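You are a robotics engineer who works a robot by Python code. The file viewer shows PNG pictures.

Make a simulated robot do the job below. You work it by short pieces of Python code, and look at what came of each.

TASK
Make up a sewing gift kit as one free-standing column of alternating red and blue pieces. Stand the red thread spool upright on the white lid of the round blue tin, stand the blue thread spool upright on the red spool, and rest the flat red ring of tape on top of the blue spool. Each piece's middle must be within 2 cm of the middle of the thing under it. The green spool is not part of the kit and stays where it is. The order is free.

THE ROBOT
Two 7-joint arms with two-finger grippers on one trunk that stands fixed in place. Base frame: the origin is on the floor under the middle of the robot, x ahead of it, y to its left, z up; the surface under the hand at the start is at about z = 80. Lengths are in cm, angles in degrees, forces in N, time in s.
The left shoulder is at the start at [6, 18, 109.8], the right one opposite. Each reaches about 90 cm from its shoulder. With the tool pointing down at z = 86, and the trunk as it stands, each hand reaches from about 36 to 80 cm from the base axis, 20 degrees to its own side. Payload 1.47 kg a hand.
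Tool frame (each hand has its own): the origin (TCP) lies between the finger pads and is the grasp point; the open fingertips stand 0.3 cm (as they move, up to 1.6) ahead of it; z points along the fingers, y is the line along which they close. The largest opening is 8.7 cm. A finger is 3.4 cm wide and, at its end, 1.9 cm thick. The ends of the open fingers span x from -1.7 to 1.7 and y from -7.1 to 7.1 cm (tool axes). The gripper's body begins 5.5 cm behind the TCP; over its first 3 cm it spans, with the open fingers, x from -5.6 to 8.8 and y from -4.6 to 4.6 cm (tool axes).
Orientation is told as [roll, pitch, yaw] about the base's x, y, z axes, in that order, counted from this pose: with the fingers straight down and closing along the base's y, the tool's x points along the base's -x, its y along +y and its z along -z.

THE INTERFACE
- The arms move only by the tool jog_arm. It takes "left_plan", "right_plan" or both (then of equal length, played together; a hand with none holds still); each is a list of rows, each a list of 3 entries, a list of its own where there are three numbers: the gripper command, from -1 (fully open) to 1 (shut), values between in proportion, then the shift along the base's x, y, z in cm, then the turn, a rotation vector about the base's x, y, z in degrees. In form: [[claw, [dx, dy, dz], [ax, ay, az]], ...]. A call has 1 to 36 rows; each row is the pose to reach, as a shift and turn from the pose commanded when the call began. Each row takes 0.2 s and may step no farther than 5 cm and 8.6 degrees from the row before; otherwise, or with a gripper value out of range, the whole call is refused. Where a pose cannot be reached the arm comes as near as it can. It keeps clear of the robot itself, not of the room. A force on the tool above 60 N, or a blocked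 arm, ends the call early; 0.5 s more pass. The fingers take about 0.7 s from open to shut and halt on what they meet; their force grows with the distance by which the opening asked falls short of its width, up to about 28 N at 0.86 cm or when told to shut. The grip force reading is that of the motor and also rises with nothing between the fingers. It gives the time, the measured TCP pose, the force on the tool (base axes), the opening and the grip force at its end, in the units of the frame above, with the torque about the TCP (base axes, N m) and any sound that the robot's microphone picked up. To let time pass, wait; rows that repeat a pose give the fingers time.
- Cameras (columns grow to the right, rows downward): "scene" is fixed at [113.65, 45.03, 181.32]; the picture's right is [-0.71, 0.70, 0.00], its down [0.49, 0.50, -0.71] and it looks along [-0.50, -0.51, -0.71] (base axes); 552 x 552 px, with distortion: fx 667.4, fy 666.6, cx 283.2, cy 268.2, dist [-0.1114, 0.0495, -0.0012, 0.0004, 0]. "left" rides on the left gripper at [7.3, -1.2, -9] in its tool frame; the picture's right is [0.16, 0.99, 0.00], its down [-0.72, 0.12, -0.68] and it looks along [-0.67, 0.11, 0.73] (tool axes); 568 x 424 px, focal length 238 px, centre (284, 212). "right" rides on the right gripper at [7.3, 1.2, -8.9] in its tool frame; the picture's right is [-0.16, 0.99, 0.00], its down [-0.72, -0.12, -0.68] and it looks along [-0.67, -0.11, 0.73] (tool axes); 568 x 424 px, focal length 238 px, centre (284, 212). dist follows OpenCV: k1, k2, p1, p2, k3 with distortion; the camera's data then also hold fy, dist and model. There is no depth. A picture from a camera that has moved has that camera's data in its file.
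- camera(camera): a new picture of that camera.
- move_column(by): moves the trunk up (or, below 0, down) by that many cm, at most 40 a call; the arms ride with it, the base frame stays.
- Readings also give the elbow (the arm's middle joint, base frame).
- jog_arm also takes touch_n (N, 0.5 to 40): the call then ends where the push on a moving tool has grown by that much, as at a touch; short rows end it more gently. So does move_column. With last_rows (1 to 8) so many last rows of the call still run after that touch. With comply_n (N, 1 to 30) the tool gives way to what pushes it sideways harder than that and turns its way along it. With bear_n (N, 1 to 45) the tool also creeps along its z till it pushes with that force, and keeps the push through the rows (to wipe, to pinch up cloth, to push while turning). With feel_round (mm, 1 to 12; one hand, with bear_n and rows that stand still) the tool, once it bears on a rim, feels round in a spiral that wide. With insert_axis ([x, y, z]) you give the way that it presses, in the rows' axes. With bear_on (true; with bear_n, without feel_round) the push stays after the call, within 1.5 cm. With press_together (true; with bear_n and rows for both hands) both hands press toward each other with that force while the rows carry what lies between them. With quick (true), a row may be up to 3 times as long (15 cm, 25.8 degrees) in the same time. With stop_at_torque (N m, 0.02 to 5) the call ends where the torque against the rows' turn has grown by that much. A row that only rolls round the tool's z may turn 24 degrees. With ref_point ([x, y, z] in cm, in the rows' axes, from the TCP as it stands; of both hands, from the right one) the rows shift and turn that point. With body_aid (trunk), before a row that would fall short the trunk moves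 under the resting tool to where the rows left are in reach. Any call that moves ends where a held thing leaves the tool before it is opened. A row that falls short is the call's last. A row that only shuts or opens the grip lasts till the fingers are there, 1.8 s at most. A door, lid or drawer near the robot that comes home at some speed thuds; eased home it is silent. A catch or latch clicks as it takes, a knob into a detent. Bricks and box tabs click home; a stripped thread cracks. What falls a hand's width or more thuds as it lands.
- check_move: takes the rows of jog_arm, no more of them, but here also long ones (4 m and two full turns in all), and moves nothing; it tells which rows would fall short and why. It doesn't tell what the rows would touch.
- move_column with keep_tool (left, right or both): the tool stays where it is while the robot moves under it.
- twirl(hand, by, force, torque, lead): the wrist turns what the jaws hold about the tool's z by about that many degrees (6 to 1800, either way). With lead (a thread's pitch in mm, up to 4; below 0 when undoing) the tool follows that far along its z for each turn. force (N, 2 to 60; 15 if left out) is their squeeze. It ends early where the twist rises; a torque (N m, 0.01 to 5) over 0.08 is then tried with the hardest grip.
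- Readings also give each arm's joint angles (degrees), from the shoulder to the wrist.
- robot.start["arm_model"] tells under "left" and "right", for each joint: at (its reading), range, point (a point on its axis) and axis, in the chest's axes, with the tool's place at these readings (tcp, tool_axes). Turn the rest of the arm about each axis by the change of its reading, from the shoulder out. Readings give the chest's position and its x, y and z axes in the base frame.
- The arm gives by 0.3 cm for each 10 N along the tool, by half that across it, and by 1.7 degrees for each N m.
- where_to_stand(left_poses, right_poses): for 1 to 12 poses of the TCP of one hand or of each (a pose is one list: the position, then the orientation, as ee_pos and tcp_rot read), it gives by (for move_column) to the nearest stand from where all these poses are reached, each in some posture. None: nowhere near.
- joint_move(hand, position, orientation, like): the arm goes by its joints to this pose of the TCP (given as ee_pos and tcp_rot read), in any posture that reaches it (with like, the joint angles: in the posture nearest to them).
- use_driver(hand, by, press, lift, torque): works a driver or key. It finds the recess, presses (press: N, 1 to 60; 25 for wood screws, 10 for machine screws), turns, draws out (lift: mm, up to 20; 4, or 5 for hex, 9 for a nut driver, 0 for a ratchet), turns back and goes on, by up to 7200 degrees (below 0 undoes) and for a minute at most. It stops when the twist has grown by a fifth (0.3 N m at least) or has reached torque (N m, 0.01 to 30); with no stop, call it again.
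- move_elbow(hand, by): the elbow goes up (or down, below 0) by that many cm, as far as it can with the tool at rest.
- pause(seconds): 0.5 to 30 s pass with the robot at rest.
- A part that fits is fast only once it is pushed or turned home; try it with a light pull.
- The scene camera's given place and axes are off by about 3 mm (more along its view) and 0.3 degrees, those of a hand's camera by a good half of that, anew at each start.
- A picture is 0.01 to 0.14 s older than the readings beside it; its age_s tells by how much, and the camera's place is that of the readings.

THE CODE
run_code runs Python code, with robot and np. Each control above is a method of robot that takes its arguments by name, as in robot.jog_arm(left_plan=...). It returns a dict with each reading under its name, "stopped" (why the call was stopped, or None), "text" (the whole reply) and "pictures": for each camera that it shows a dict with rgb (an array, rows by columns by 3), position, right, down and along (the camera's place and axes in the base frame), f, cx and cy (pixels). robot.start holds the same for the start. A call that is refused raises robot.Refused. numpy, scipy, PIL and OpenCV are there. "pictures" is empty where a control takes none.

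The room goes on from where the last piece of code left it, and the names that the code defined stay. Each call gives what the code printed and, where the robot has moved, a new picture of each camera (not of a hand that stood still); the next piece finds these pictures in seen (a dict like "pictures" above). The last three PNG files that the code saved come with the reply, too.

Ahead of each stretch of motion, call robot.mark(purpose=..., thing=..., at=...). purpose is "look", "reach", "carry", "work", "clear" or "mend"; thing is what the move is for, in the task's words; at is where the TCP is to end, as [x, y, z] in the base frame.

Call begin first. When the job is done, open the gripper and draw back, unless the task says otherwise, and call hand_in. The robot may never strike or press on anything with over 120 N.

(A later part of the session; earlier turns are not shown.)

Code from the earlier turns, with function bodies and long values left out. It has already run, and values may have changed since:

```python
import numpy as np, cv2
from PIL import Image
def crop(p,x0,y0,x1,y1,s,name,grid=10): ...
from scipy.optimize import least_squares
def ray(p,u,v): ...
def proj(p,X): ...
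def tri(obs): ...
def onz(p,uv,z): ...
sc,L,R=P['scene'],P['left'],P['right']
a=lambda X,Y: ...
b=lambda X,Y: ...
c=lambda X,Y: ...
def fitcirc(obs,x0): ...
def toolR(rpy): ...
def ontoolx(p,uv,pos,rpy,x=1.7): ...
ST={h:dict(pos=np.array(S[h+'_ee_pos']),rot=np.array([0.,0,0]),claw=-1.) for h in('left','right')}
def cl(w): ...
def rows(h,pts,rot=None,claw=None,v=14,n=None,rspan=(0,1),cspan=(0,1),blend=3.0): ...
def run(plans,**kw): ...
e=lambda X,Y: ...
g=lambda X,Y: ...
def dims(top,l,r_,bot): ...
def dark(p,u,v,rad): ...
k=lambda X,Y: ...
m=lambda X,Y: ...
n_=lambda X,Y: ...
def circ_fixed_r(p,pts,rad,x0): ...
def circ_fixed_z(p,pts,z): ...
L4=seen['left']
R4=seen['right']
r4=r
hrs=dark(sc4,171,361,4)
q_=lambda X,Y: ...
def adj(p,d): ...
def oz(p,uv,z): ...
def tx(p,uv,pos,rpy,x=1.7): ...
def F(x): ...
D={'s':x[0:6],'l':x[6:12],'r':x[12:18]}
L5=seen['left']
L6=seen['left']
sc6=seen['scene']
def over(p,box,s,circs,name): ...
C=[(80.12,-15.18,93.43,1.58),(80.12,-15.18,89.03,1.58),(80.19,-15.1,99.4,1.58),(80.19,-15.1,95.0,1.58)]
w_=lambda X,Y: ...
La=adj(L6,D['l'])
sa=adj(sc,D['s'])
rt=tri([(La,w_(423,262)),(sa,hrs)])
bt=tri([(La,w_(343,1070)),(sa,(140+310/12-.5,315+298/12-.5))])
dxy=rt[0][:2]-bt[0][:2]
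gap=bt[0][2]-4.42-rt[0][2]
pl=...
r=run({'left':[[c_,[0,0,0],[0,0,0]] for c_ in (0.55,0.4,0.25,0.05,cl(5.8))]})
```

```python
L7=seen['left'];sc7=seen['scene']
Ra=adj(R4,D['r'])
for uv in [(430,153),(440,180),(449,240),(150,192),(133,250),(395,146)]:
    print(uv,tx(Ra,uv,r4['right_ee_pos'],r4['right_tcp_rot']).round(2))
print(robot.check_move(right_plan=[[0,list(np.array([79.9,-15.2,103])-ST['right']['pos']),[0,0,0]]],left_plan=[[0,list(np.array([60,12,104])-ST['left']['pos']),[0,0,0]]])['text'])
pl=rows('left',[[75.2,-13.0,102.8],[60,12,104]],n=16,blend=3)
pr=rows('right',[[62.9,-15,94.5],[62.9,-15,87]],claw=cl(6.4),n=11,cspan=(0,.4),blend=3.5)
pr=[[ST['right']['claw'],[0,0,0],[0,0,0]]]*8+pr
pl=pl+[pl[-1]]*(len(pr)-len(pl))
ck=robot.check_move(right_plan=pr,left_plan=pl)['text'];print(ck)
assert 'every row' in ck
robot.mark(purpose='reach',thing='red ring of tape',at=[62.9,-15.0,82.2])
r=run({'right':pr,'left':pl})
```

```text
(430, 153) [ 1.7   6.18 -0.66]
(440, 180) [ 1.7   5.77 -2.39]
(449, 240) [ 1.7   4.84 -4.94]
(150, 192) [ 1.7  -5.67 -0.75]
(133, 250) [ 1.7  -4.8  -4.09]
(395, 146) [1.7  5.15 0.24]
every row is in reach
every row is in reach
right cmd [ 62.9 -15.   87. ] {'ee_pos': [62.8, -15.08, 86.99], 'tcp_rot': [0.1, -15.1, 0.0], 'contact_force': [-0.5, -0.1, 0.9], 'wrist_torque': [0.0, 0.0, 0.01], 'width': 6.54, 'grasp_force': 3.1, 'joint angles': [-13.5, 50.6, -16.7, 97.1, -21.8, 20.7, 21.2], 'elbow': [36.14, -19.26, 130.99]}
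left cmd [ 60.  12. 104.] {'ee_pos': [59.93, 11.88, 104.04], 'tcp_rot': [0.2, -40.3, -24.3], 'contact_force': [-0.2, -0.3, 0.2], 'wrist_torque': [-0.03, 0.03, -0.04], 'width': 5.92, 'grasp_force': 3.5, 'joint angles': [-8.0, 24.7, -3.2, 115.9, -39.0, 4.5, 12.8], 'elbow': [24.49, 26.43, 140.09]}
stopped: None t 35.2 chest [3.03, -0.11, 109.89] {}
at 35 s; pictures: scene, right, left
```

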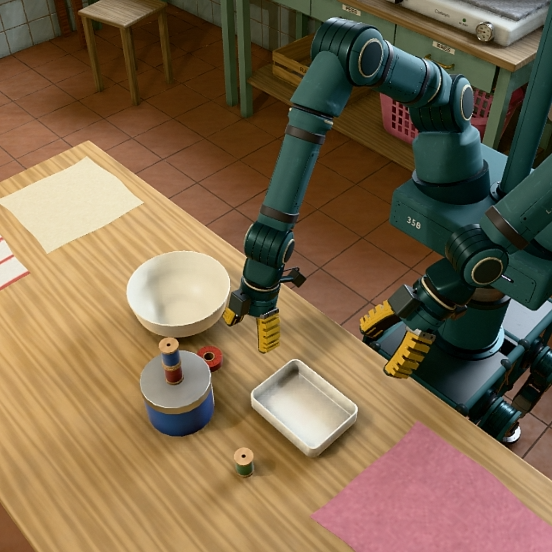

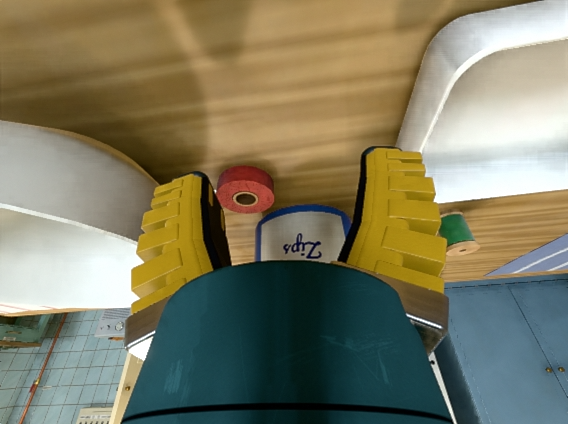

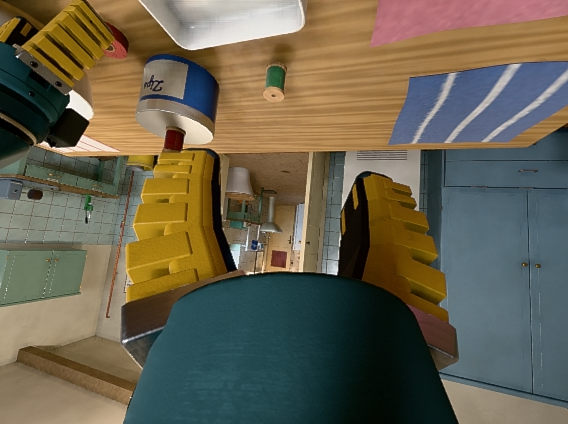

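```python
R8=seen['right'];sc8=seen['scene'];L8=seen['left'];r8=r
R8b=robot.camera(camera='right')['pictures']['right'];sc8b=robot.camera(camera='scene')['pictures']['scene']
print(dark(R8,246,199,9),dark(R8b,246,199,9),dark(sc8,209,355,4),dark(sc8b,209,355,4))
crop(R8b,195,150,300,230,9,'a.png')
over(adj(sc8b,D['s']),(115,240,375,490),4,[(80.1,-15.05,89.03,6.05),(66.15,-31.95,88.6,9.92),(80.15,-15.14,97.9,1.58),(80.12,1.96,84.51,1.58)],'b.png')
df=np.abs(sc8b['rgb'].astype(int)-sc7['rgb']).clip(0,85).astype(np.uint8)*3
Image.fromarray(cv2.resize(df[220:500,100:400],None,fx=3,fy=3)).save('c.png')
```

```text
(np.float64(245.4376098816108), np.float64(198.44873952116146)) (np.float64(245.41729707860358), np.float64(198.45189615527173)) (np.float64(208.25568969305087), np.float64(355.8678629645803)) (np.float64(208.2600741530532), np.float64(355.8720324044556))
at 35 s; pictures: a.png, b.png, c.png
```

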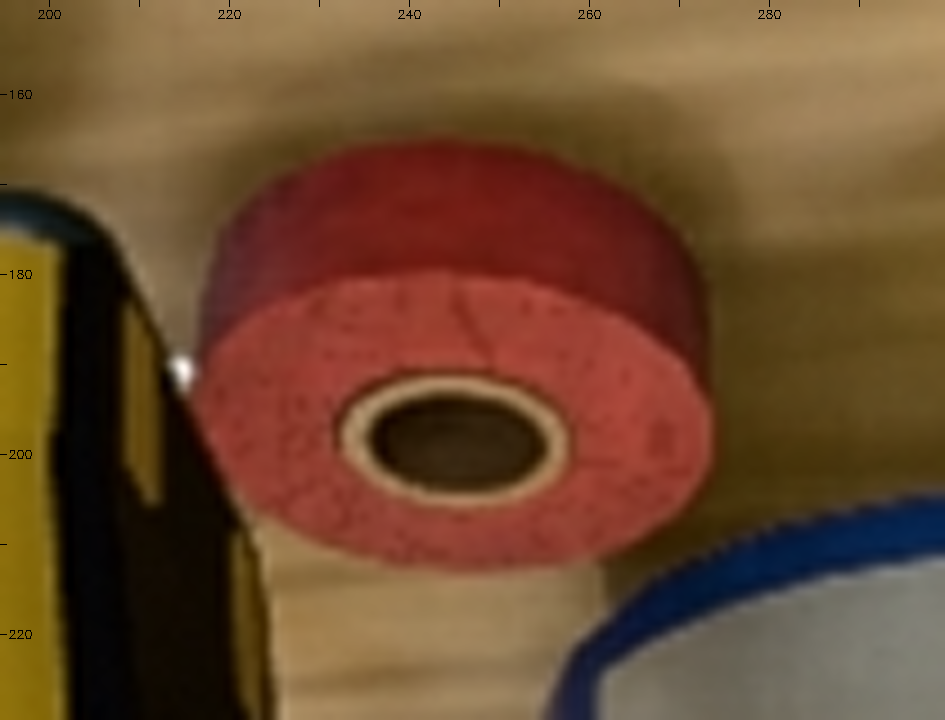

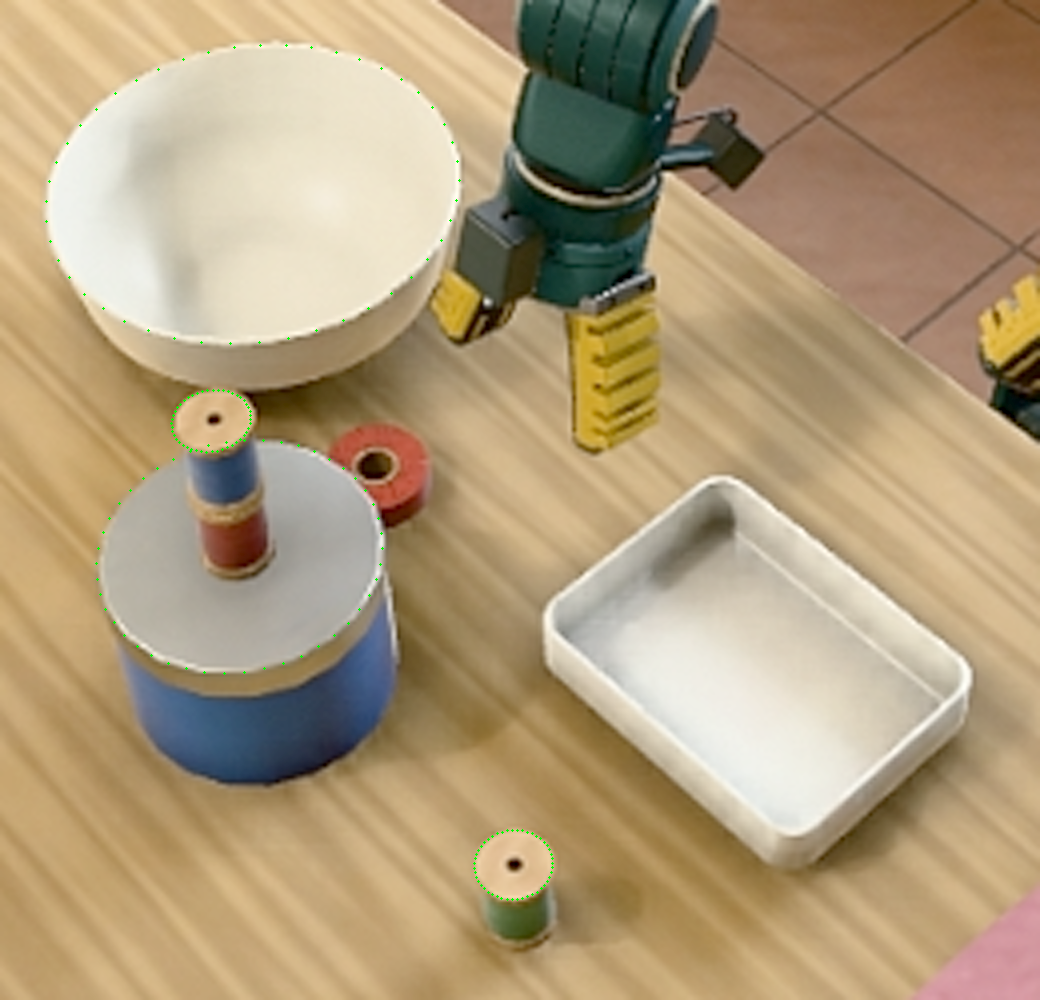

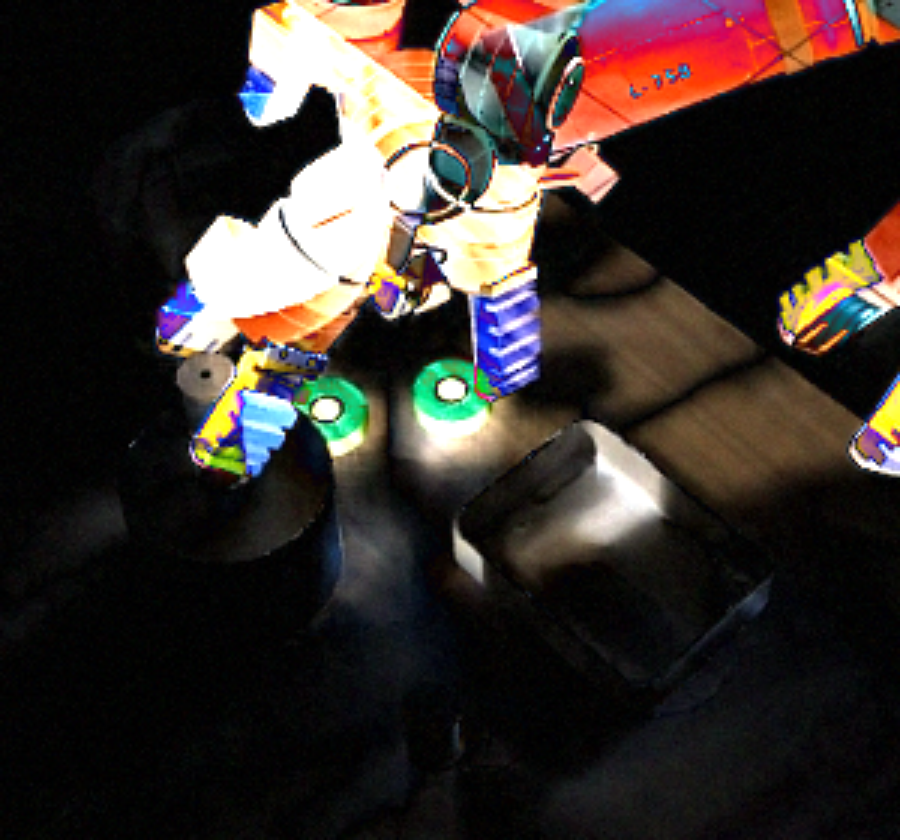

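```python
Ra=adj(R8b,D['r'])
T=tri([(Ra,(195+456/9-.5,150+441/9-.5)),(sa,(208.3,355.85))]);print('tape',T);T=T[0]
hbt=dark(sc8b,168,344.3,4);print('blue top',onz(sa,hbt,97.9))
prof=np.array([(80.1,3.8),(81,5.6),(82,6.9),(83,7.8),(84,8.5),(85,9.05),(86,9.45),(87,9.75),(88.6,10.0)])
CB=[(66.15,-31.95,z,rr) for z,rr in prof]
over(Ra,(0,100,230,330),4,CB,'a.png')
over(adj(L4,D['l']),(0,60,140,220),6,CB,'b.png')
def hand_pts(w):
    Pn=[]
    o=w/2+2.5
    for sg in(1,-1):
        zs=[1.3,0.6,-0.5,-2.4,-5,-6];ys=[w/2+1.2,w/2+2.0,o,o*.65+4.5*.35,4.2+w*.06,4.0+w*.05]
        for z in np.linspace(1.3,-6,14):
            y=np.interp(-z,-np.array(zs),ys)
            for x_ in(-1.7,-.85,0,.85,1.7): Pn.append((x_,sg*y,z))
        for x_ in(-1.7,0,1.7): Pn.append((x_,sg*w/2,1.3))
    for z,ax,ay in[(-5.5,2.4,3.5),(-7,2.7,3.6),(-9,3.3,3.6),(-11,3.6,3.6),(-13,3.8,3.8),(-16,4,4),(-19,5,5),(-22,5,5)]:
        for t in np.linspace(0,6.28,24): Pn.append((ax*np.cos(t),ay*np.sin(t),z))
    for x_ in(-5.6,-4,-2.5):
        for y in(-1.7,0,1.7):
            for z in(-5.6,-7,-8.5,-10): Pn.append((x_,y,z))
    for y in(-.3,1.3,2.9):
        for x_,z in[(8.4,-8.05),(9.6,-9.35),(6.4,-9.8),(7.6,-11.1),(5,-10)]: Pn.append((x_,y,z))
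    return np.array(Pn)
H=hand_pts(6.54)@toolR(r8['right_tcp_rot']).T+r8['right_ee_pos']
x0_,y0_,s_=205,215,7
im=cv2.resize(sc8b['rgb'][215:365,205:325],None,fx=s_,fy=s_,interpolation=cv2.INTER_CUBIC).copy()
for u,v in proj(sa,H): cv2.circle(im,(int((u-x0_+.5)*s_),int((v-y0_+.5)*s_)),2,(255,0,255),-1)
Image.fromarray(im).save('c.png')
```

```text
tape (array([ 69.76, -19.37,  81.72]), [np.float64(0.02), np.float64(0.02)])
blue top [ 80.02 -15.11  97.9 ]
at 35 s; pictures: a.png, b.png, c.png
```

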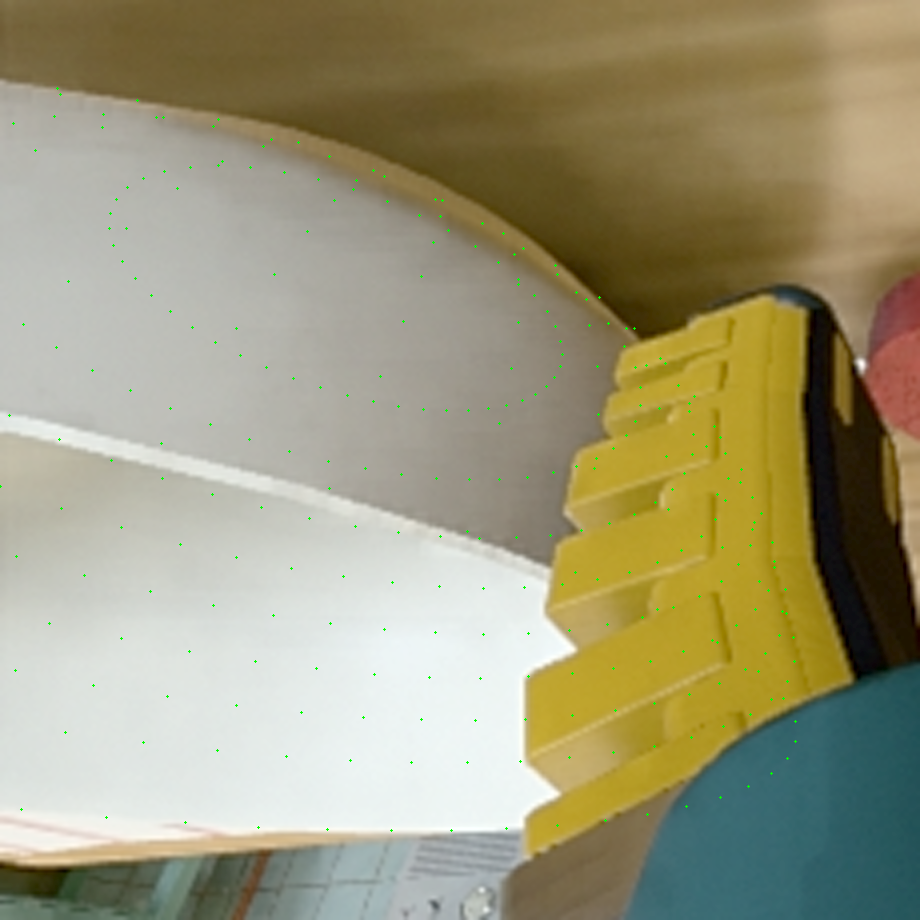

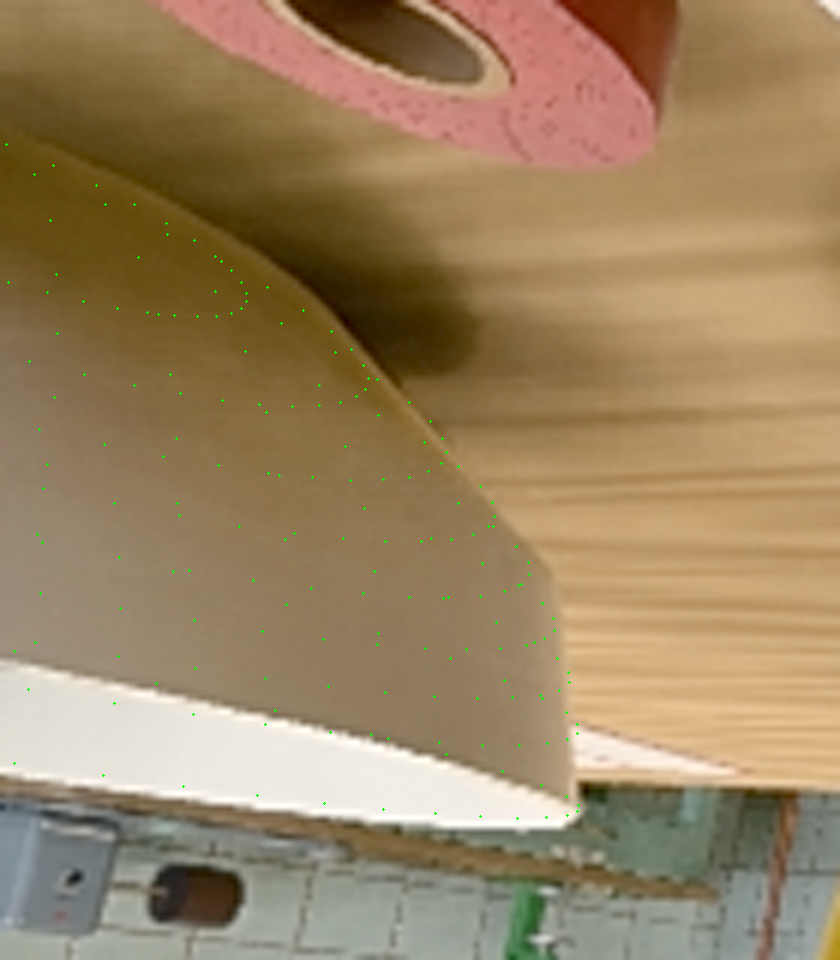

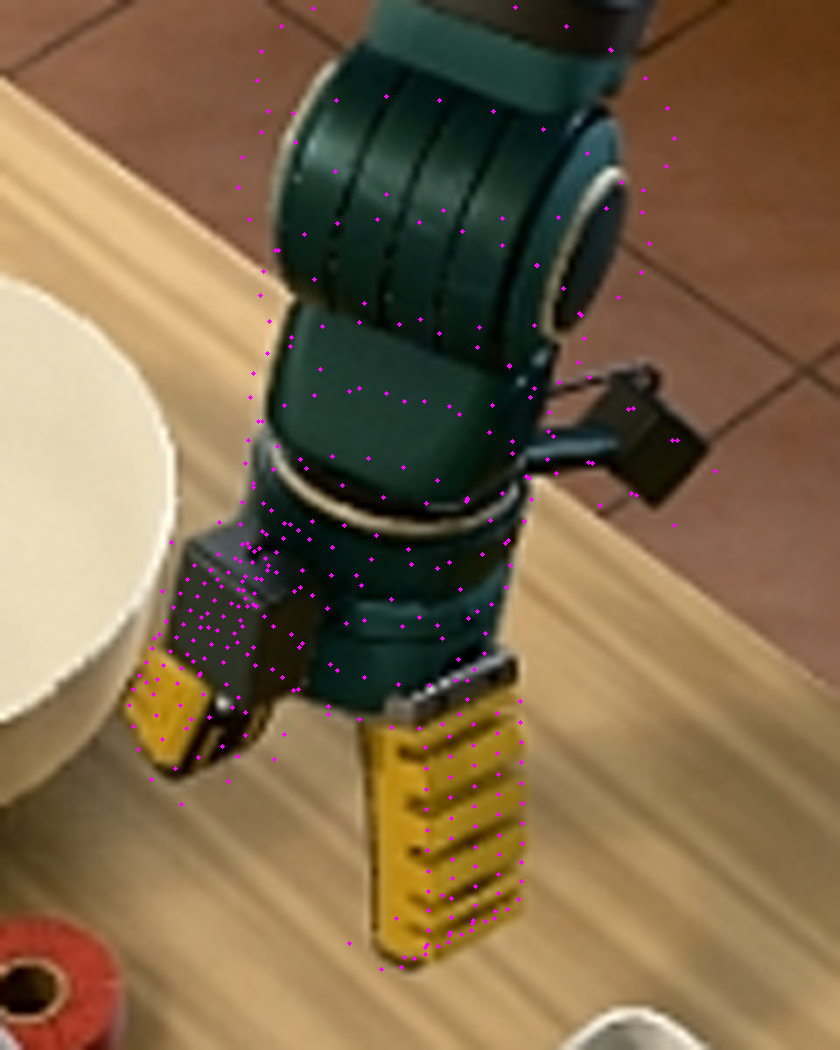

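```python
prof=np.array([(80.0,4.0),(81,5.9),(82,7.0),(83,7.9),(84,8.7),(84.6,9.1),(86,9.5),(87,9.75),(88.6,10.05)])
zz=np.linspace(80,88.6,60);BP=np.stack([np.interp(zz,*prof.T),zz],1)
def cyl(Q,c_,rad,z0,z1):
    dr=np.hypot(Q[:,0]-c_[0],Q[:,1]-c_[1])-rad;dz=np.maximum(Q[:,2]-z1,z0-Q[:,2])
    return np.where((dr>0)&(dz>0),np.hypot(dr,dz),np.maximum(dr,dz))
def clear(pos,rpy,w,HP=None):
    Q=(hand_pts(w) if HP is None else HP)@toolR(rpy).T+pos
    rr=np.hypot(Q[:,0]-66.15,Q[:,1]+31.95)
    db=np.hypot(rr[:,None]-BP[:,0],Q[:,2][:,None]-BP[:,1]).min(1)
    db=np.where((Q[:,2]<88.6)&(rr<np.interp(Q[:,2],*prof.T)),-db,db)
    dtr=np.linalg.norm(np.maximum(np.abs(Q-[65.15,.9,81.7])-[6.1,8.2,1.7],0),axis=1)
    return dict(bowl=db.min().round(2),tin=cyl(Q,(80.1,-15.05),6.1,80,89.05).min().round(2),col=cyl(Q,(80.1,-15.1),1.6,89,98).min().round(2),tray=dtr.min().round(2),table=(Q[:,2].min()-80.05).round(2))
HP=hand_pts(5.8);res=[]
for th in [-30,-25,-20,-15,-12,12,15,20,25,30,35,40,45]:
    best=None
    for yaw in range(-180,180,4):
        M=toolR([0,-th,yaw])
        for xo in (-1,-.5,0,.5,1.0,1.3):
            low=(np.array([[x_,0,1.3] for x_ in(-1.6,1.6)])@M.T)[:,2].min();z=80.3-low
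            zo=(81.3-z-M[2,0]*xo)/M[2,2]
            if zo>1.0: continue
            pos=np.array([T[0],T[1],81.3])-M@[xo,0,zo]
            c_=clear(pos,[0,-th,yaw],5.8,HP);mn=min(c_['bowl'],c_['tin'],c_['col'],c_['tray'])
            if best is None or mn>best[0]: best=(mn,yaw,xo,pos.round(2),{k:float(v) for k,v in c_.items()})
    print(th,best)
```

```text
-30 (np.float64(-0.24), 112, -1, array([ 69.99, -19.95,  82.23]), {'bowl': 0.39, 'tin': -0.24, 'col': 5.3, 'tray': 4.75, 'table': 0.2})
-25 (np.float64(-0.2), 132, 0, array([ 69.49, -19.07,  82.15]), {'bowl': -0.2, 'tin': -0.2, 'col': 6.14, 'tray': 5.31, 'table': 0.21})
-20 (np.float64(0.12), 68, -1, array([ 69.47, -20.1 ,  82.07]), {'bowl': 1.95, 'tin': 0.12, 'col': 2.19, 'tray': 5.86, 'table': 0.22})
-15 (np.float64(0.41), 72, -1, array([ 69.5 , -20.18,  81.97]), {'bowl': 1.39, 'tin': 0.41, 'col': 3.15, 'tray': 6.36, 'table': 0.22})
-12 (np.float64(0.66), 72, -1, array([ 69.48, -20.22,  81.9 ]), {'bowl': 1.08, 'tin': 0.66, 'col': 3.58, 'tray': 6.7, 'table': 0.23})
12 (np.float64(0.07), -48, -1, array([ 68.99, -18.51,  81.9 ]), {'bowl': 0.08, 'tin': 0.07, 'col': 6.06, 'tray': 5.02, 'table': 0.23})
15 (np.float64(0.13), -48, -1, array([ 68.95, -18.47,  81.97]), {'bowl': 0.2, 'tin': 0.13, 'col': 6.21, 'tray': 4.49, 'table': 0.22})
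20 (np.float64(0.14), -104, 1.3, array([ 69.49, -20.44,  82.07]), {'bowl': 0.14, 'tin': 0.17, 'col': 2.97, 'tray': 4.37, 'table': 0.22})
25 (np.float64(-0.13), -92, 1.3, array([ 69.72, -20.41,  82.15]), {'bowl': 0.56, 'tin': -0.13, 'col': 4.27, 'tray': 3.2, 'table': 0.21})
30 (np.float64(-0.24), -68, 0.5, array([ 69.78, -19.41,  82.23]), {'bowl': 0.86, 'tin': -0.24, 'col': 5.34, 'tray': 1.69, 'table': 0.2})
35 (np.float64(-0.24), -68, 0.5, array([ 69.73, -19.3 ,  82.28]), {'bowl': 0.99, 'tin': -0.24, 'col': 5.45, 'tray': 0.7, 'table': 0.19})
40 (np.float64(-0.14), -48, 0.5, array([ 69.62, -19.22,  82.32]), {'bowl': -0.12, 'tin': -0.14, 'col': 6.48, 'tray': 0.04, 'table': 0.19})
45 (np.float64(-0.01), -48, 0.5, array([ 69.53, -19.11,  82.35]), {'bowl': 0.03, 'tin': -0.01, 'col': 6.66, 'tray': 0.0, 'table': 0.18})
at 35 s; pictures: none, as the robot has not moved
```

```python
def mn(c_): return float(min(c_['bowl'],c_['tin'],c_['col'],c_['tray']))
out=[]
for w in (3,4,5,6.4):
  HP=hand_pts(w)
  for th in (15,18):
    for yaw in (-20,-10,0,10,20,30,40):
      M=toolR([0,-th,yaw]);off=M@[1.2,-(w/2+.6),1.2]
      c0=mn(clear(T-off,[0,-th,yaw],w,HP));best=None
      for E in [(67,-16),(66,-16),(65,-16.3),(66,-15.5),(64,-16.5)]:
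        E3=np.array([*E,81.72]);c1=mn(clear(E3-off,[0,-th,yaw],w,HP));cm=mn(clear((E3+T)/2-off,[0,-th,yaw],w,HP))
        c2=mn(clear(np.array([E[0]-.2,E[1],82.0]),[0,-th,yaw],6.4))
        if best is None or min(c1,c2,cm)>best[0]: best=(min(c1,c2,cm),E,cm,c1,c2)
      out.append((min(c0,best[0]),w,th,yaw,c0,best[1:]))
out.sort(reverse=True)
for o in out[:20]: print(o)
```

```text
(1.08, 5, 18, 0, 1.24, ((64, -16.5), 2.58, 1.15, 1.08))
(1.01, 5, 18, 10, 1.01, ((64, -16.5), 2.43, 1.12, 1.18))
(1.0, 5, 15, 10, 1.0, ((64, -16.5), 2.37, 1.05, 1.2))
(1.0, 5, 15, 0, 1.0, ((64, -16.5), 2.52, 1.15, 1.07))
(0.98, 4, 15, 0, 0.98, ((66, -16), 1.65, 1.62, 1.47))
(0.97, 4, 18, 0, 0.97, ((67, -16), 1.76, 1.61, 1.52))
(0.8, 5, 15, 20, 0.8, ((64, -16.5), 2.11, 1.01, 1.09))
(0.67, 4, 15, 10, 0.67, ((66, -16), 1.88, 1.47, 1.48))
(0.66, 3, 18, -10, 0.66, ((66, -15.5), 1.71, 1.97, 1.87))
(0.65, 5, 18, 20, 0.65, ((64, -16.5), 2.05, 1.06, 1.1))
(0.62, 3, 15, -10, 0.62, ((66, -15.5), 1.25, 1.99, 1.86))
(0.59, 4, 18, 10, 0.59, ((66, -16), 2.17, 1.55, 1.48))
(0.58, 5, 15, 30, 0.58, ((64, -16.5), 1.82, 1.18, 0.7))
(0.56, 5, 18, -10, 0.56, ((64, -16.5), 2.4, 1.09, 1.16))
(0.55, 4, 18, -10, 0.55, ((67, -16), 1.39, 1.52, 1.41))
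(0.55, 3, 15, 0, 0.55, ((66, -15.5), 1.65, 2.08, 1.95))
(0.53, 3, 18, 0, 0.53, ((66, -15.5), 2.15, 2.07, 1.94))
(0.52, 5, 15, -10, 0.52, ((64, -16.5), 1.9, 1.11, 1.13))
(0.51, 4, 15, -10, 0.51, ((66, -16), 1.21, 1.55, 1.38))
(0.46, 6.4, 15, 40, 0.84, ((64, -16.5), 1.96, 0.53, 0.46))
at 35 s; pictures: none, as the robot has not moved
```

```python
pl=rows('right',[[68.5,-16.1,86.5],[70.5,-16.55,84.6]],rot=[0,-18,0],claw=cl(4.3),v=6,cspan=(0,.4))
for rw in pl: print(np.round(ST['right']['pos']+rw[1],1),mn(clear(ST['right']['pos']+rw[1],[0,-15+rw[2][1],0],(1-rw[0])*4.35+.15)))
ck=robot.check_move(right_plan=pl)['text'];print(ck)
assert 'every row' in ck
robot.mark(purpose='mend',thing='red ring of tape',at=[66.8,-13.3,83.2])
r=run({'right':pl})
```

```text
[ 63.4 -15.1  87. ] 1.39
[ 64.5 -15.3  86.9] 1.44
[ 66.1 -15.6  86.7] 1.59
[ 67.8 -16.   86.4] 1.29
[ 69.3 -16.3  85.7] 1.09
[ 70.2 -16.5  84.9] 0.97
[ 70.5 -16.6  84.6] 0.95
every row is in reach
right cmd [ 70.5  -16.55  84.6 ] {'ee_pos': [70.49, -16.49, 84.55], 'tcp_rot': [0.1, -18.2, 0.0], 'contact_force': [0.2, 0.2, 1.0], 'wrist_torque': [0.0, -0.01, -0.02], 'width': 4.45, 'grasp_force': 4.2, 'joint angles': [-6.7, 60.0, -12.6, 78.5, -20.6, 25.4, 16.3], 'elbow': [39.16, -19.98, 124.96]}
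stopped: None t 37.0 chest [3.04, -0.1, 109.88] {}
at 37 s; pictures: scene, right
```

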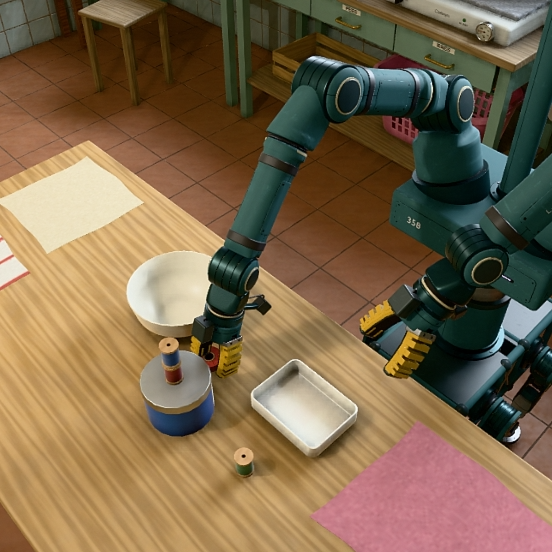

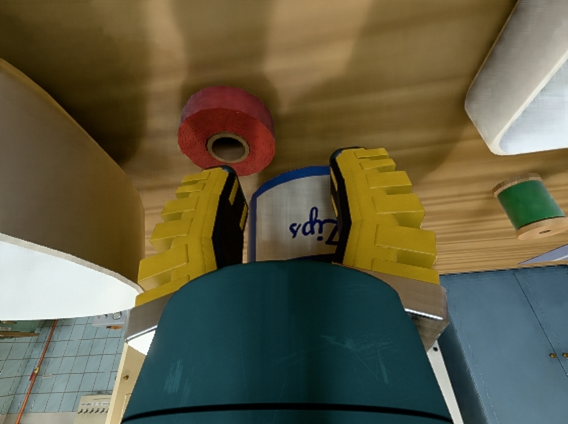

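```python
R9=seen['right'];print(onz(adj(R9,D['r']),(228,148),81.75))
cw=ST['right']['claw']
pl=[[cw,[0,0,-z],[0,0,0]] for z in [.3,.6,.9,1.1,1.25,1.38,1.5,1.6,1.7,1.8,1.9,2.0,2.1,2.2]]
r=run({'right':pl},touch_n=3)
```

```text
[ 69.93 -19.36  81.75]
right cmd [ 70.42 -16.33  83.17] {'ee_pos': [70.42, -16.33, 83.17], 'tcp_rot': [0.1, -18.2, 0.1], 'contact_force': [-0.3, -0.4, 0.1], 'wrist_torque': [0.0, 0.01, -0.01], 'width': 4.45, 'grasp_force': 4.2, 'joint angles': [-6.6, 61.6, -13.0, 78.3, -20.7, 23.9, 16.6], 'elbow': [39.85, -19.71, 124.06]}
stopped: stopped in row 10 (right hand): the force on the tool changed by as much as was asked; the commanded pose now lies on the row's line, as far along as the tool got t 39.5 chest [3.03, -0.1, 109.88] {}
at 39 s; pictures: scene, right
```

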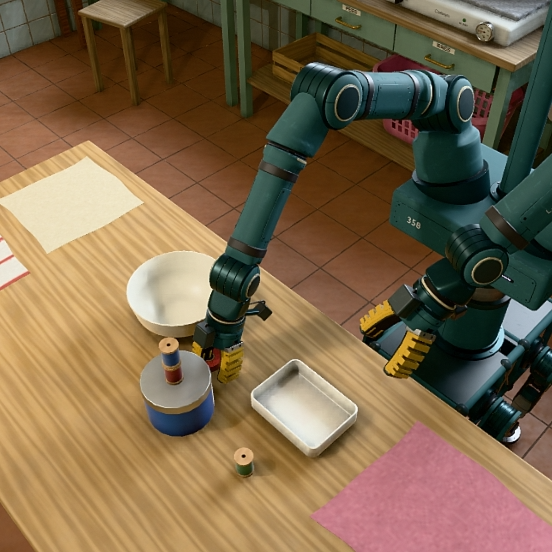

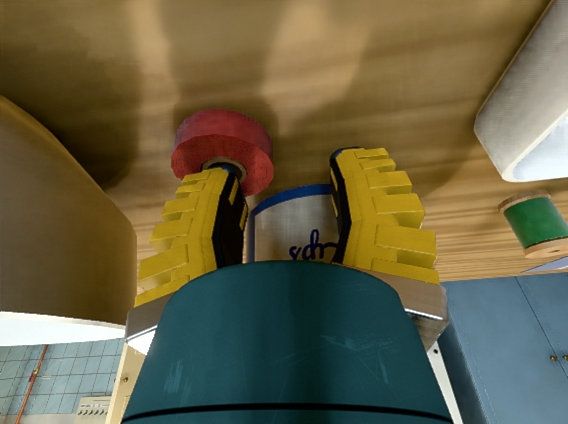

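```python
pl=rows('right',[ST['right']['pos']+[-3.8,3.3,0]],v=2.5)
r=run({'right':pl},bear_n=3)
```

```text
right cmd [ 66.62 -13.03  83.17] {'ee_pos': [66.84, -13.22, 82.88], 'tcp_rot': [-0.3, -18.4, 0.3], 'contact_force': [4.1, -1.2, 6.3], 'wrist_torque': [-0.26, 0.04, 0.11], 'width': 4.54, 'grasp_force': 4.8, 'joint angles': [-13.4, 59.8, -17.4, 87.6, -20.8, 18.0, 22.1], 'elbow': [38.74, -16.74, 126.33]}
stopped: None t 41.9 chest [3.01, -0.09, 109.89] {}
at 42 s; pictures: scene, right
```

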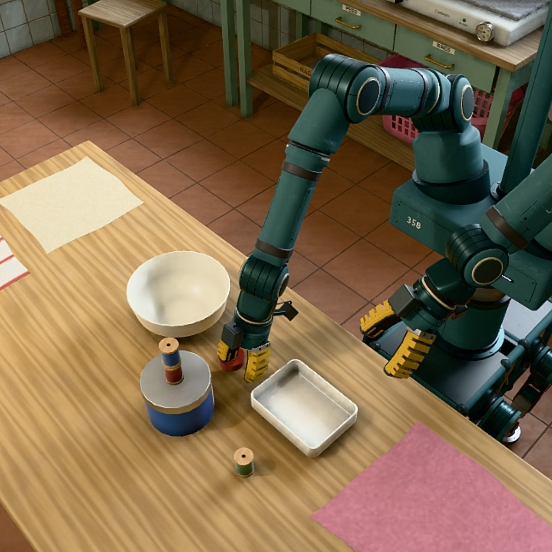

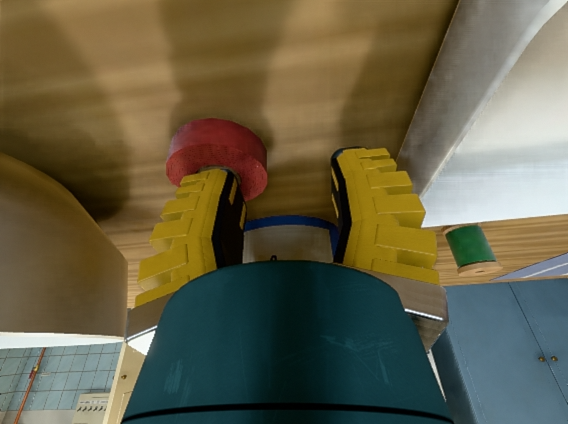

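```python
R10=seen['right'];Ra=adj(R10,D['r'])
Q=np.array([onz(Ra,uv,81.75)[:2] for uv in [(166,168),(178,151),(207,143),(240,149),(262,166),(267,182),(255,197)]])
cT=least_squares(lambda q:np.linalg.norm(Q-q,axis=1)-2.48,Q.mean(0));print(cT.x,cT.fun.round(2));cT=cT.x
ST['right']['pos']=np.array([66.78,-13.05,82.68])
pl=rows('right',[[66.75,-13.2,84.5],[cT[0]-.2,cT[1],84.4]],claw=cl(6.3),cspan=(.35,1),v=4,blend=1)
print([mn(clear(ST['right']['pos']+rw[1],[0,-18,0],(1-rw[0])*4.35+.15)) for rw in pl])
assert np.linalg.norm(cT-[66.4,-16.4])<.8
robot.mark(purpose='reach',thing='red ring of tape',at=[float(cT[0]-.2),float(cT[1]),82.0])
r=run({'right':pl})
```

```text
[ 66.56566692 -16.46907888] [ 0.02 -0.03  0.01  0.03 -0.03  0.01  0.02]
[1.07, 1.27, 2.1, 1.9, 0.86, 0.44]
right cmd [ 66.37 -16.47  84.4 ] {'ee_pos': [66.42, -16.48, 84.33], 'tcp_rot': [-0.2, -18.1, 0.2], 'contact_force': [1.3, -0.3, 0.7], 'wrist_torque': [0.0, -0.04, 0.01], 'width': 6.23, 'grasp_force': 3.7, 'joint angles': [-10.0, 56.2, -16.3, 89.7, -21.4, 18.5, 18.8], 'elbow': [38.04, -19.34, 127.52]}
stopped: None t 43.4 chest [3.02, -0.09, 109.89] {}
at 43 s; pictures: scene, right
```

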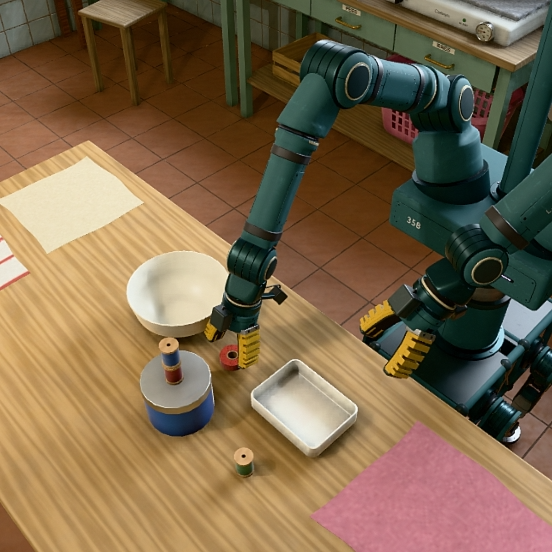

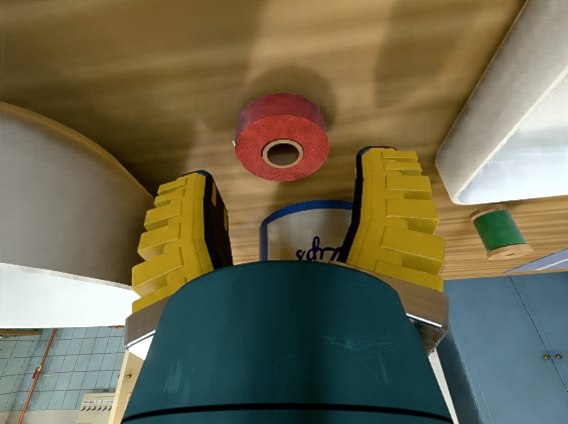

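```python
R11=seen['right'];sc11=seen['scene'];Ra=adj(R11,D['r'])
T2=tri([(Ra,(282.3,153.3)),(sa,dark(sc11,232,354.5,4))]);print(T2,onz(Ra,(282.3,153.3),81.75))
T2=onz(Ra,(282.3,153.3),81.75)
tg=[T2[0]-.2,T2[1]+.08,81.95];print(tg,clear(np.array(tg),[0,-18,0],6.23))
assert np.linalg.norm(T2[:2]-cT)<.4
pl=rows('right',[[tg[0],tg[1],83.6],tg],v=2.2)
r=run({'right':pl},touch_n=4)
if not r['stopped']:
    r=run({'right':[[cl(3.8),[0,0,0],[0,0,0]]]})
```

```text
(array([ 66.5 , -16.54,  81.66]), [np.float64(0.02), np.float64(0.02)]) [ 66.39 -16.51  81.75]
[np.float64(66.19), np.float64(-16.430000000000003), 81.95] {'bowl': np.float64(1.1), 'tin': np.float64(4.22), 'col': np.float64(8.72), 'tray': np.float64(3.57), 'table': np.float64(0.14)}
right cmd [ 66.19 -16.43  81.95] {'ee_pos': [66.17, -16.5, 81.76], 'tcp_rot': [-0.2, -18.1, 0.2], 'contact_force': [-0.4, 0.2, -0.6], 'wrist_torque': [-0.04, -0.01, 0.04], 'width': 6.23, 'grasp_force': 3.6, 'joint angles': [-9.5, 58.9, -16.8, 89.3, -21.4, 16.1, 19.2], 'elbow': [38.69, -19.36, 126.35]}
stopped: None t 44.9 chest [3.03, -0.1, 109.88] {}
right cmd [ 66.19 -16.43  81.95] {'ee_pos': [66.22, -16.48, 81.88], 'tcp_rot': [-0.2, -18.1, 0.2], 'contact_force': [-1.0, -0.6, 2.1], 'mean force': [-0.22, -0.14, 0.16], 'wrist_torque': [0.01, 0.03, 0.0], 'width': 4.43, 'grasp_force': 14.6, 'joint angles': [-9.6, 58.8, -16.8, 89.3, -21.4, 16.1, 19.2], 'elbow': [38.55, -18.9, 126.18]}
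stopped: None t 45.6 chest [3.02, -0.1, 109.89] {}
at 46 s; pictures: scene, right
```

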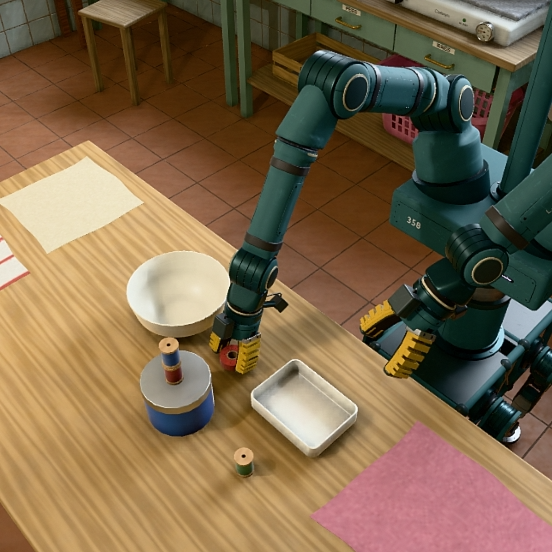

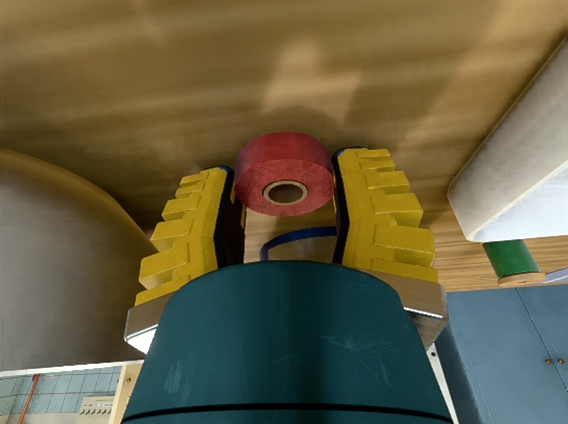

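```python
R12=seen['right'];r12=r
pl=rows('right',[[66.2,-16.3,83],[66.3,-15.2,86],[68.5,-15.12,102.8],[79.85,-15.12,102.8],[79.85,-15.12,101.2]],v=9.5,blend=5)
print([mn(clear(ST['right']['pos']+rw[1],[0,-18,0],4.8)) for rw in pl])
ck=robot.check_move(right_plan=pl)['text'];print(ck)
assert 'every row' in ck
robot.mark(purpose='carry',thing='red ring of tape',at=[79.85,-15.1,99.7])
r=run({'right':pl})
```

```text
[1.21, 1.23, 1.54, 1.73, 1.83, 2.68, 4.45, 6.69, 8.66, 7.84, 6.46, 5.03, 4.27, 3.61, 2.88, 2.12, 1.87]
every row is in reach
right cmd [ 79.85 -15.12 101.2 ] {'ee_pos': [79.94, -15.24, 101.16], 'tcp_rot': [0.1, -18.2, 0.1], 'contact_force': [-0.1, -0.9, -0.9], 'wrist_torque': [0.0, -0.01, 0.0], 'width': 4.37, 'grasp_force': 17.2, 'joint angles': [-7.7, 65.2, -8.9, 37.8, -14.2, 60.8, 6.9], 'elbow': [40.56, -18.16, 122.35]}
stopped: None t 49.4 chest [3.03, -0.1, 109.89] {}
at 49 s; pictures: scene, right
```

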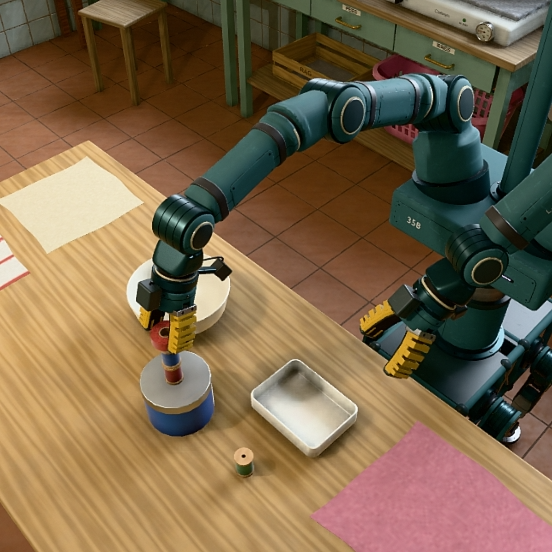

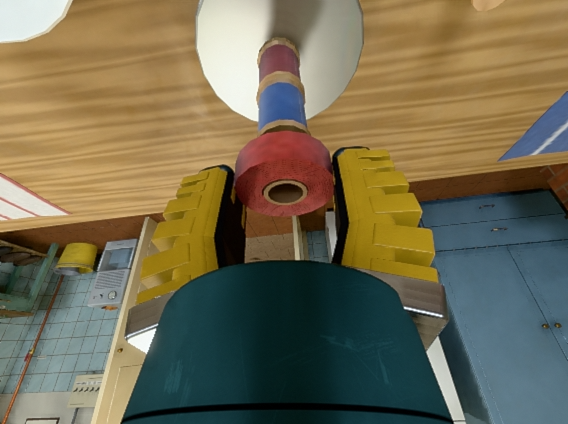

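```python
R13=seen['right'];sc13=seen['scene'];Ra=adj(R13,D['r'])
print(dark(R12,285,193,17),dark(R13,285,193,17))
tc=onz(Ra,(285,192.8),101.0);print(tc)
C=[(80.05,-15.12,97.9,1.58),(80.15,-15.14,89.05,1.58),(80.1,-15.13,93.5,1.58),(tc[0],tc[1],101.0,2.48),(tc[0],tc[1],101.0,1.1),(tc[0],tc[1],99.35,2.48)]
over(Ra,(220,30,350,225),6,C,'a.png')
over(adj(sc13,D['s']),(135,305,210,395),12,C,'b.png')
```

```text
(np.float64(284.0387561254191), np.float64(191.66807855274308)) (np.float64(284.3061932225112), np.float64(190.71942294954846))
[ 79.92 -15.37 101.  ]
at 49 s; pictures: a.png, b.png
```

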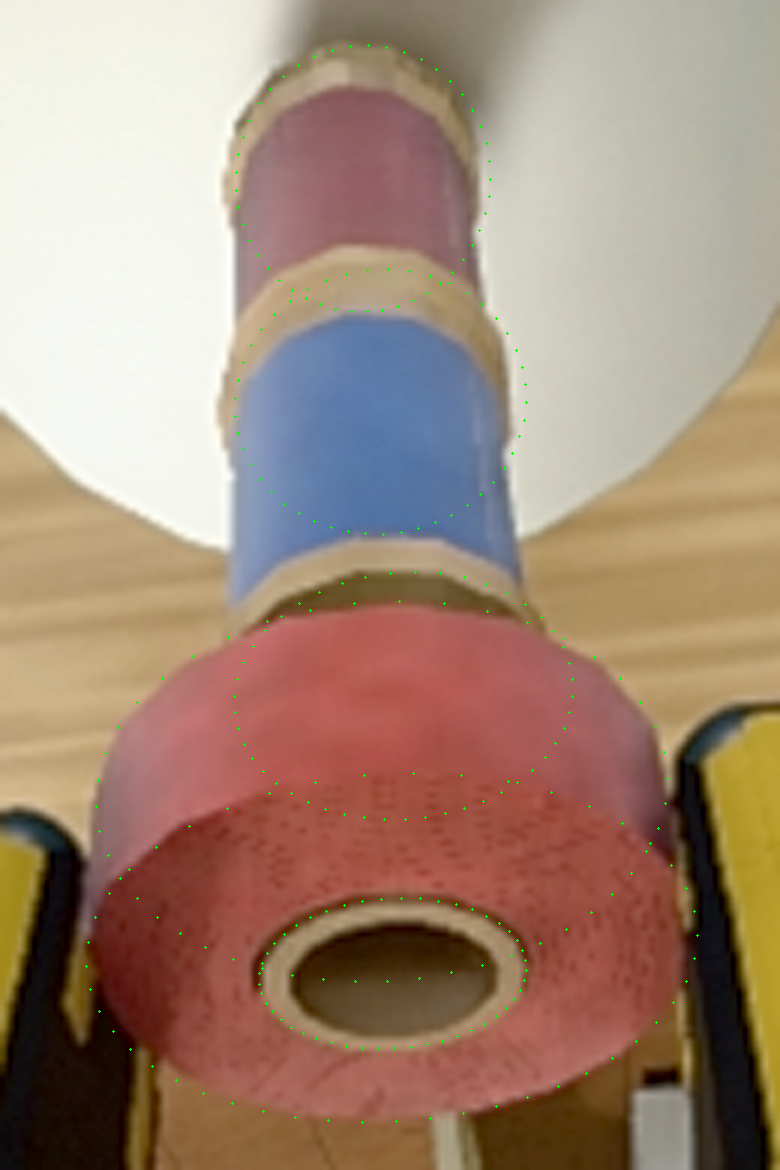

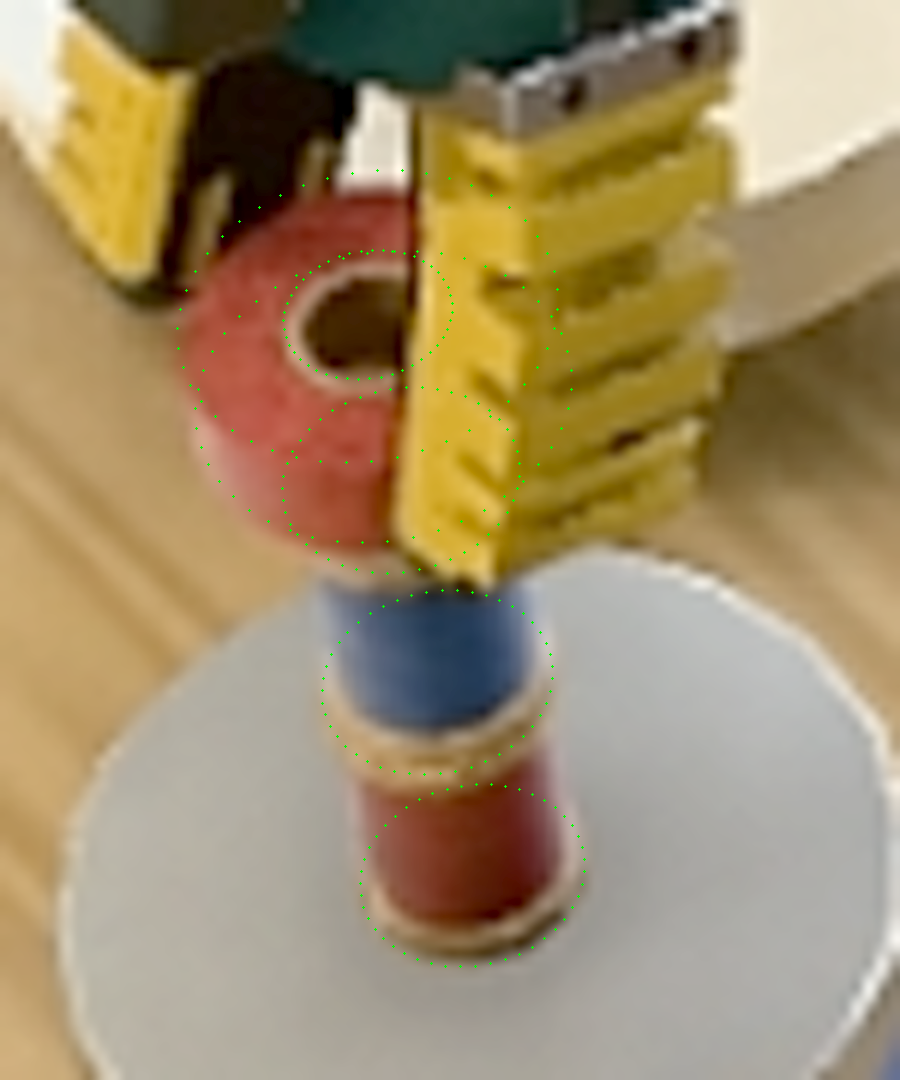

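```python
cw=ST['right']['claw']
pl=[[cw,[.08*min(1,i/3),.1*min(1,i/3),-z],[0,0,0]] for i,z in enumerate([.25,.55,.85,1.05,1.2,1.32,1.42,1.5,1.58,1.66,1.74,1.82,1.9],1)]
r=run({'right':pl},touch_n=2.2)
```

```text
right cmd [ 79.82 -15.17  99.74] {'ee_pos': [79.82, -15.17, 99.74], 'tcp_rot': [0.1, -18.1, 0.1], 'contact_force': [0.2, 0.7, 1.1], 'wrist_torque': [0.01, -0.01, -0.02], 'width': 4.37, 'grasp_force': 16.4, 'joint angles': [-7.5, 65.7, -9.1, 39.3, -14.3, 58.9, 7.3], 'elbow': [40.5, -18.21, 121.86]}
stopped: stopped in row 10 (right hand): the force on the tool changed by as much as was asked; the commanded pose now lies on the row's line, as far along as the tool got t 52.0 chest [3.02, -0.1, 109.88] {}
at 52 s; pictures: scene, right
```

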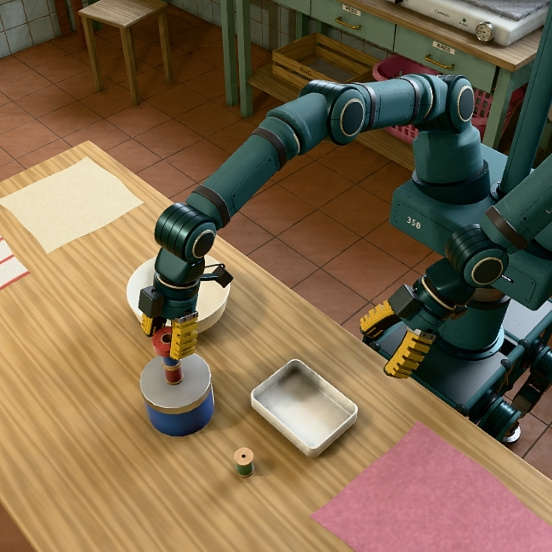

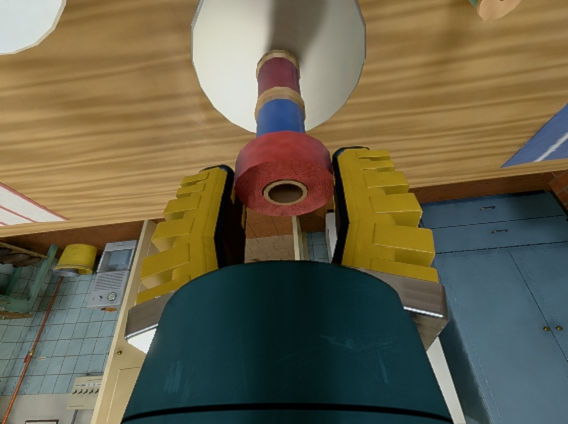

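```python
robot.mark(purpose='clear',thing='red ring of tape',at=[70,-15.2,111])
r=run({'right':[[cl(w),[0,0,0],[0,0,0]] for w in (4.4,4.9,5.5,6.3,7.4)]})
assert r['right_width']>6.8
pl=rows('right',[[78.0,-15.17,105.5],[70,-15.17,111]],claw=-1,v=9,cspan=(0,.5))
ck=robot.check_move(right_plan=pl)['text'];print(ck)
assert 'every row' in ck
r=run({'right':pl})
```

```text
right cmd [ 79.82 -15.17  99.74] {'ee_pos': [79.81, -15.16, 99.74], 'tcp_rot': [0.1, -18.1, 0.1], 'contact_force': [0.2, -0.4, 0.0], 'mean force': [0.09, 0.0, 0.06], 'wrist_torque': [0.01, -0.01, -0.02], 'width': 7.52, 'grasp_force': 1.9, 'joint angles': [-7.5, 65.6, -9.1, 39.4, -14.3, 58.9, 7.3], 'elbow': [40.5, -18.21, 121.86]}
stopped: None t 53.8 chest [3.03, -0.1, 109.89] {}
every row is in reach
right cmd [ 70.   -15.17 111.  ] {'ee_pos': [70.12, -15.08, 111.01], 'tcp_rot': [0.1, -18.2, 0.1], 'contact_force': [-0.4, 0.4, 0.0], 'wrist_torque': [0.02, -0.03, -0.01], 'width': 8.56, 'grasp_force': 0.2, 'joint angles': [-15.8, 40.0, -11.7, 71.2, -17.1, 54.5, 12.7], 'elbow': [31.21, -20.66, 136.19]}
stopped: None t 55.9 chest [3.03, -0.1, 109.88] {}
at 56 s; pictures: scene, right
```

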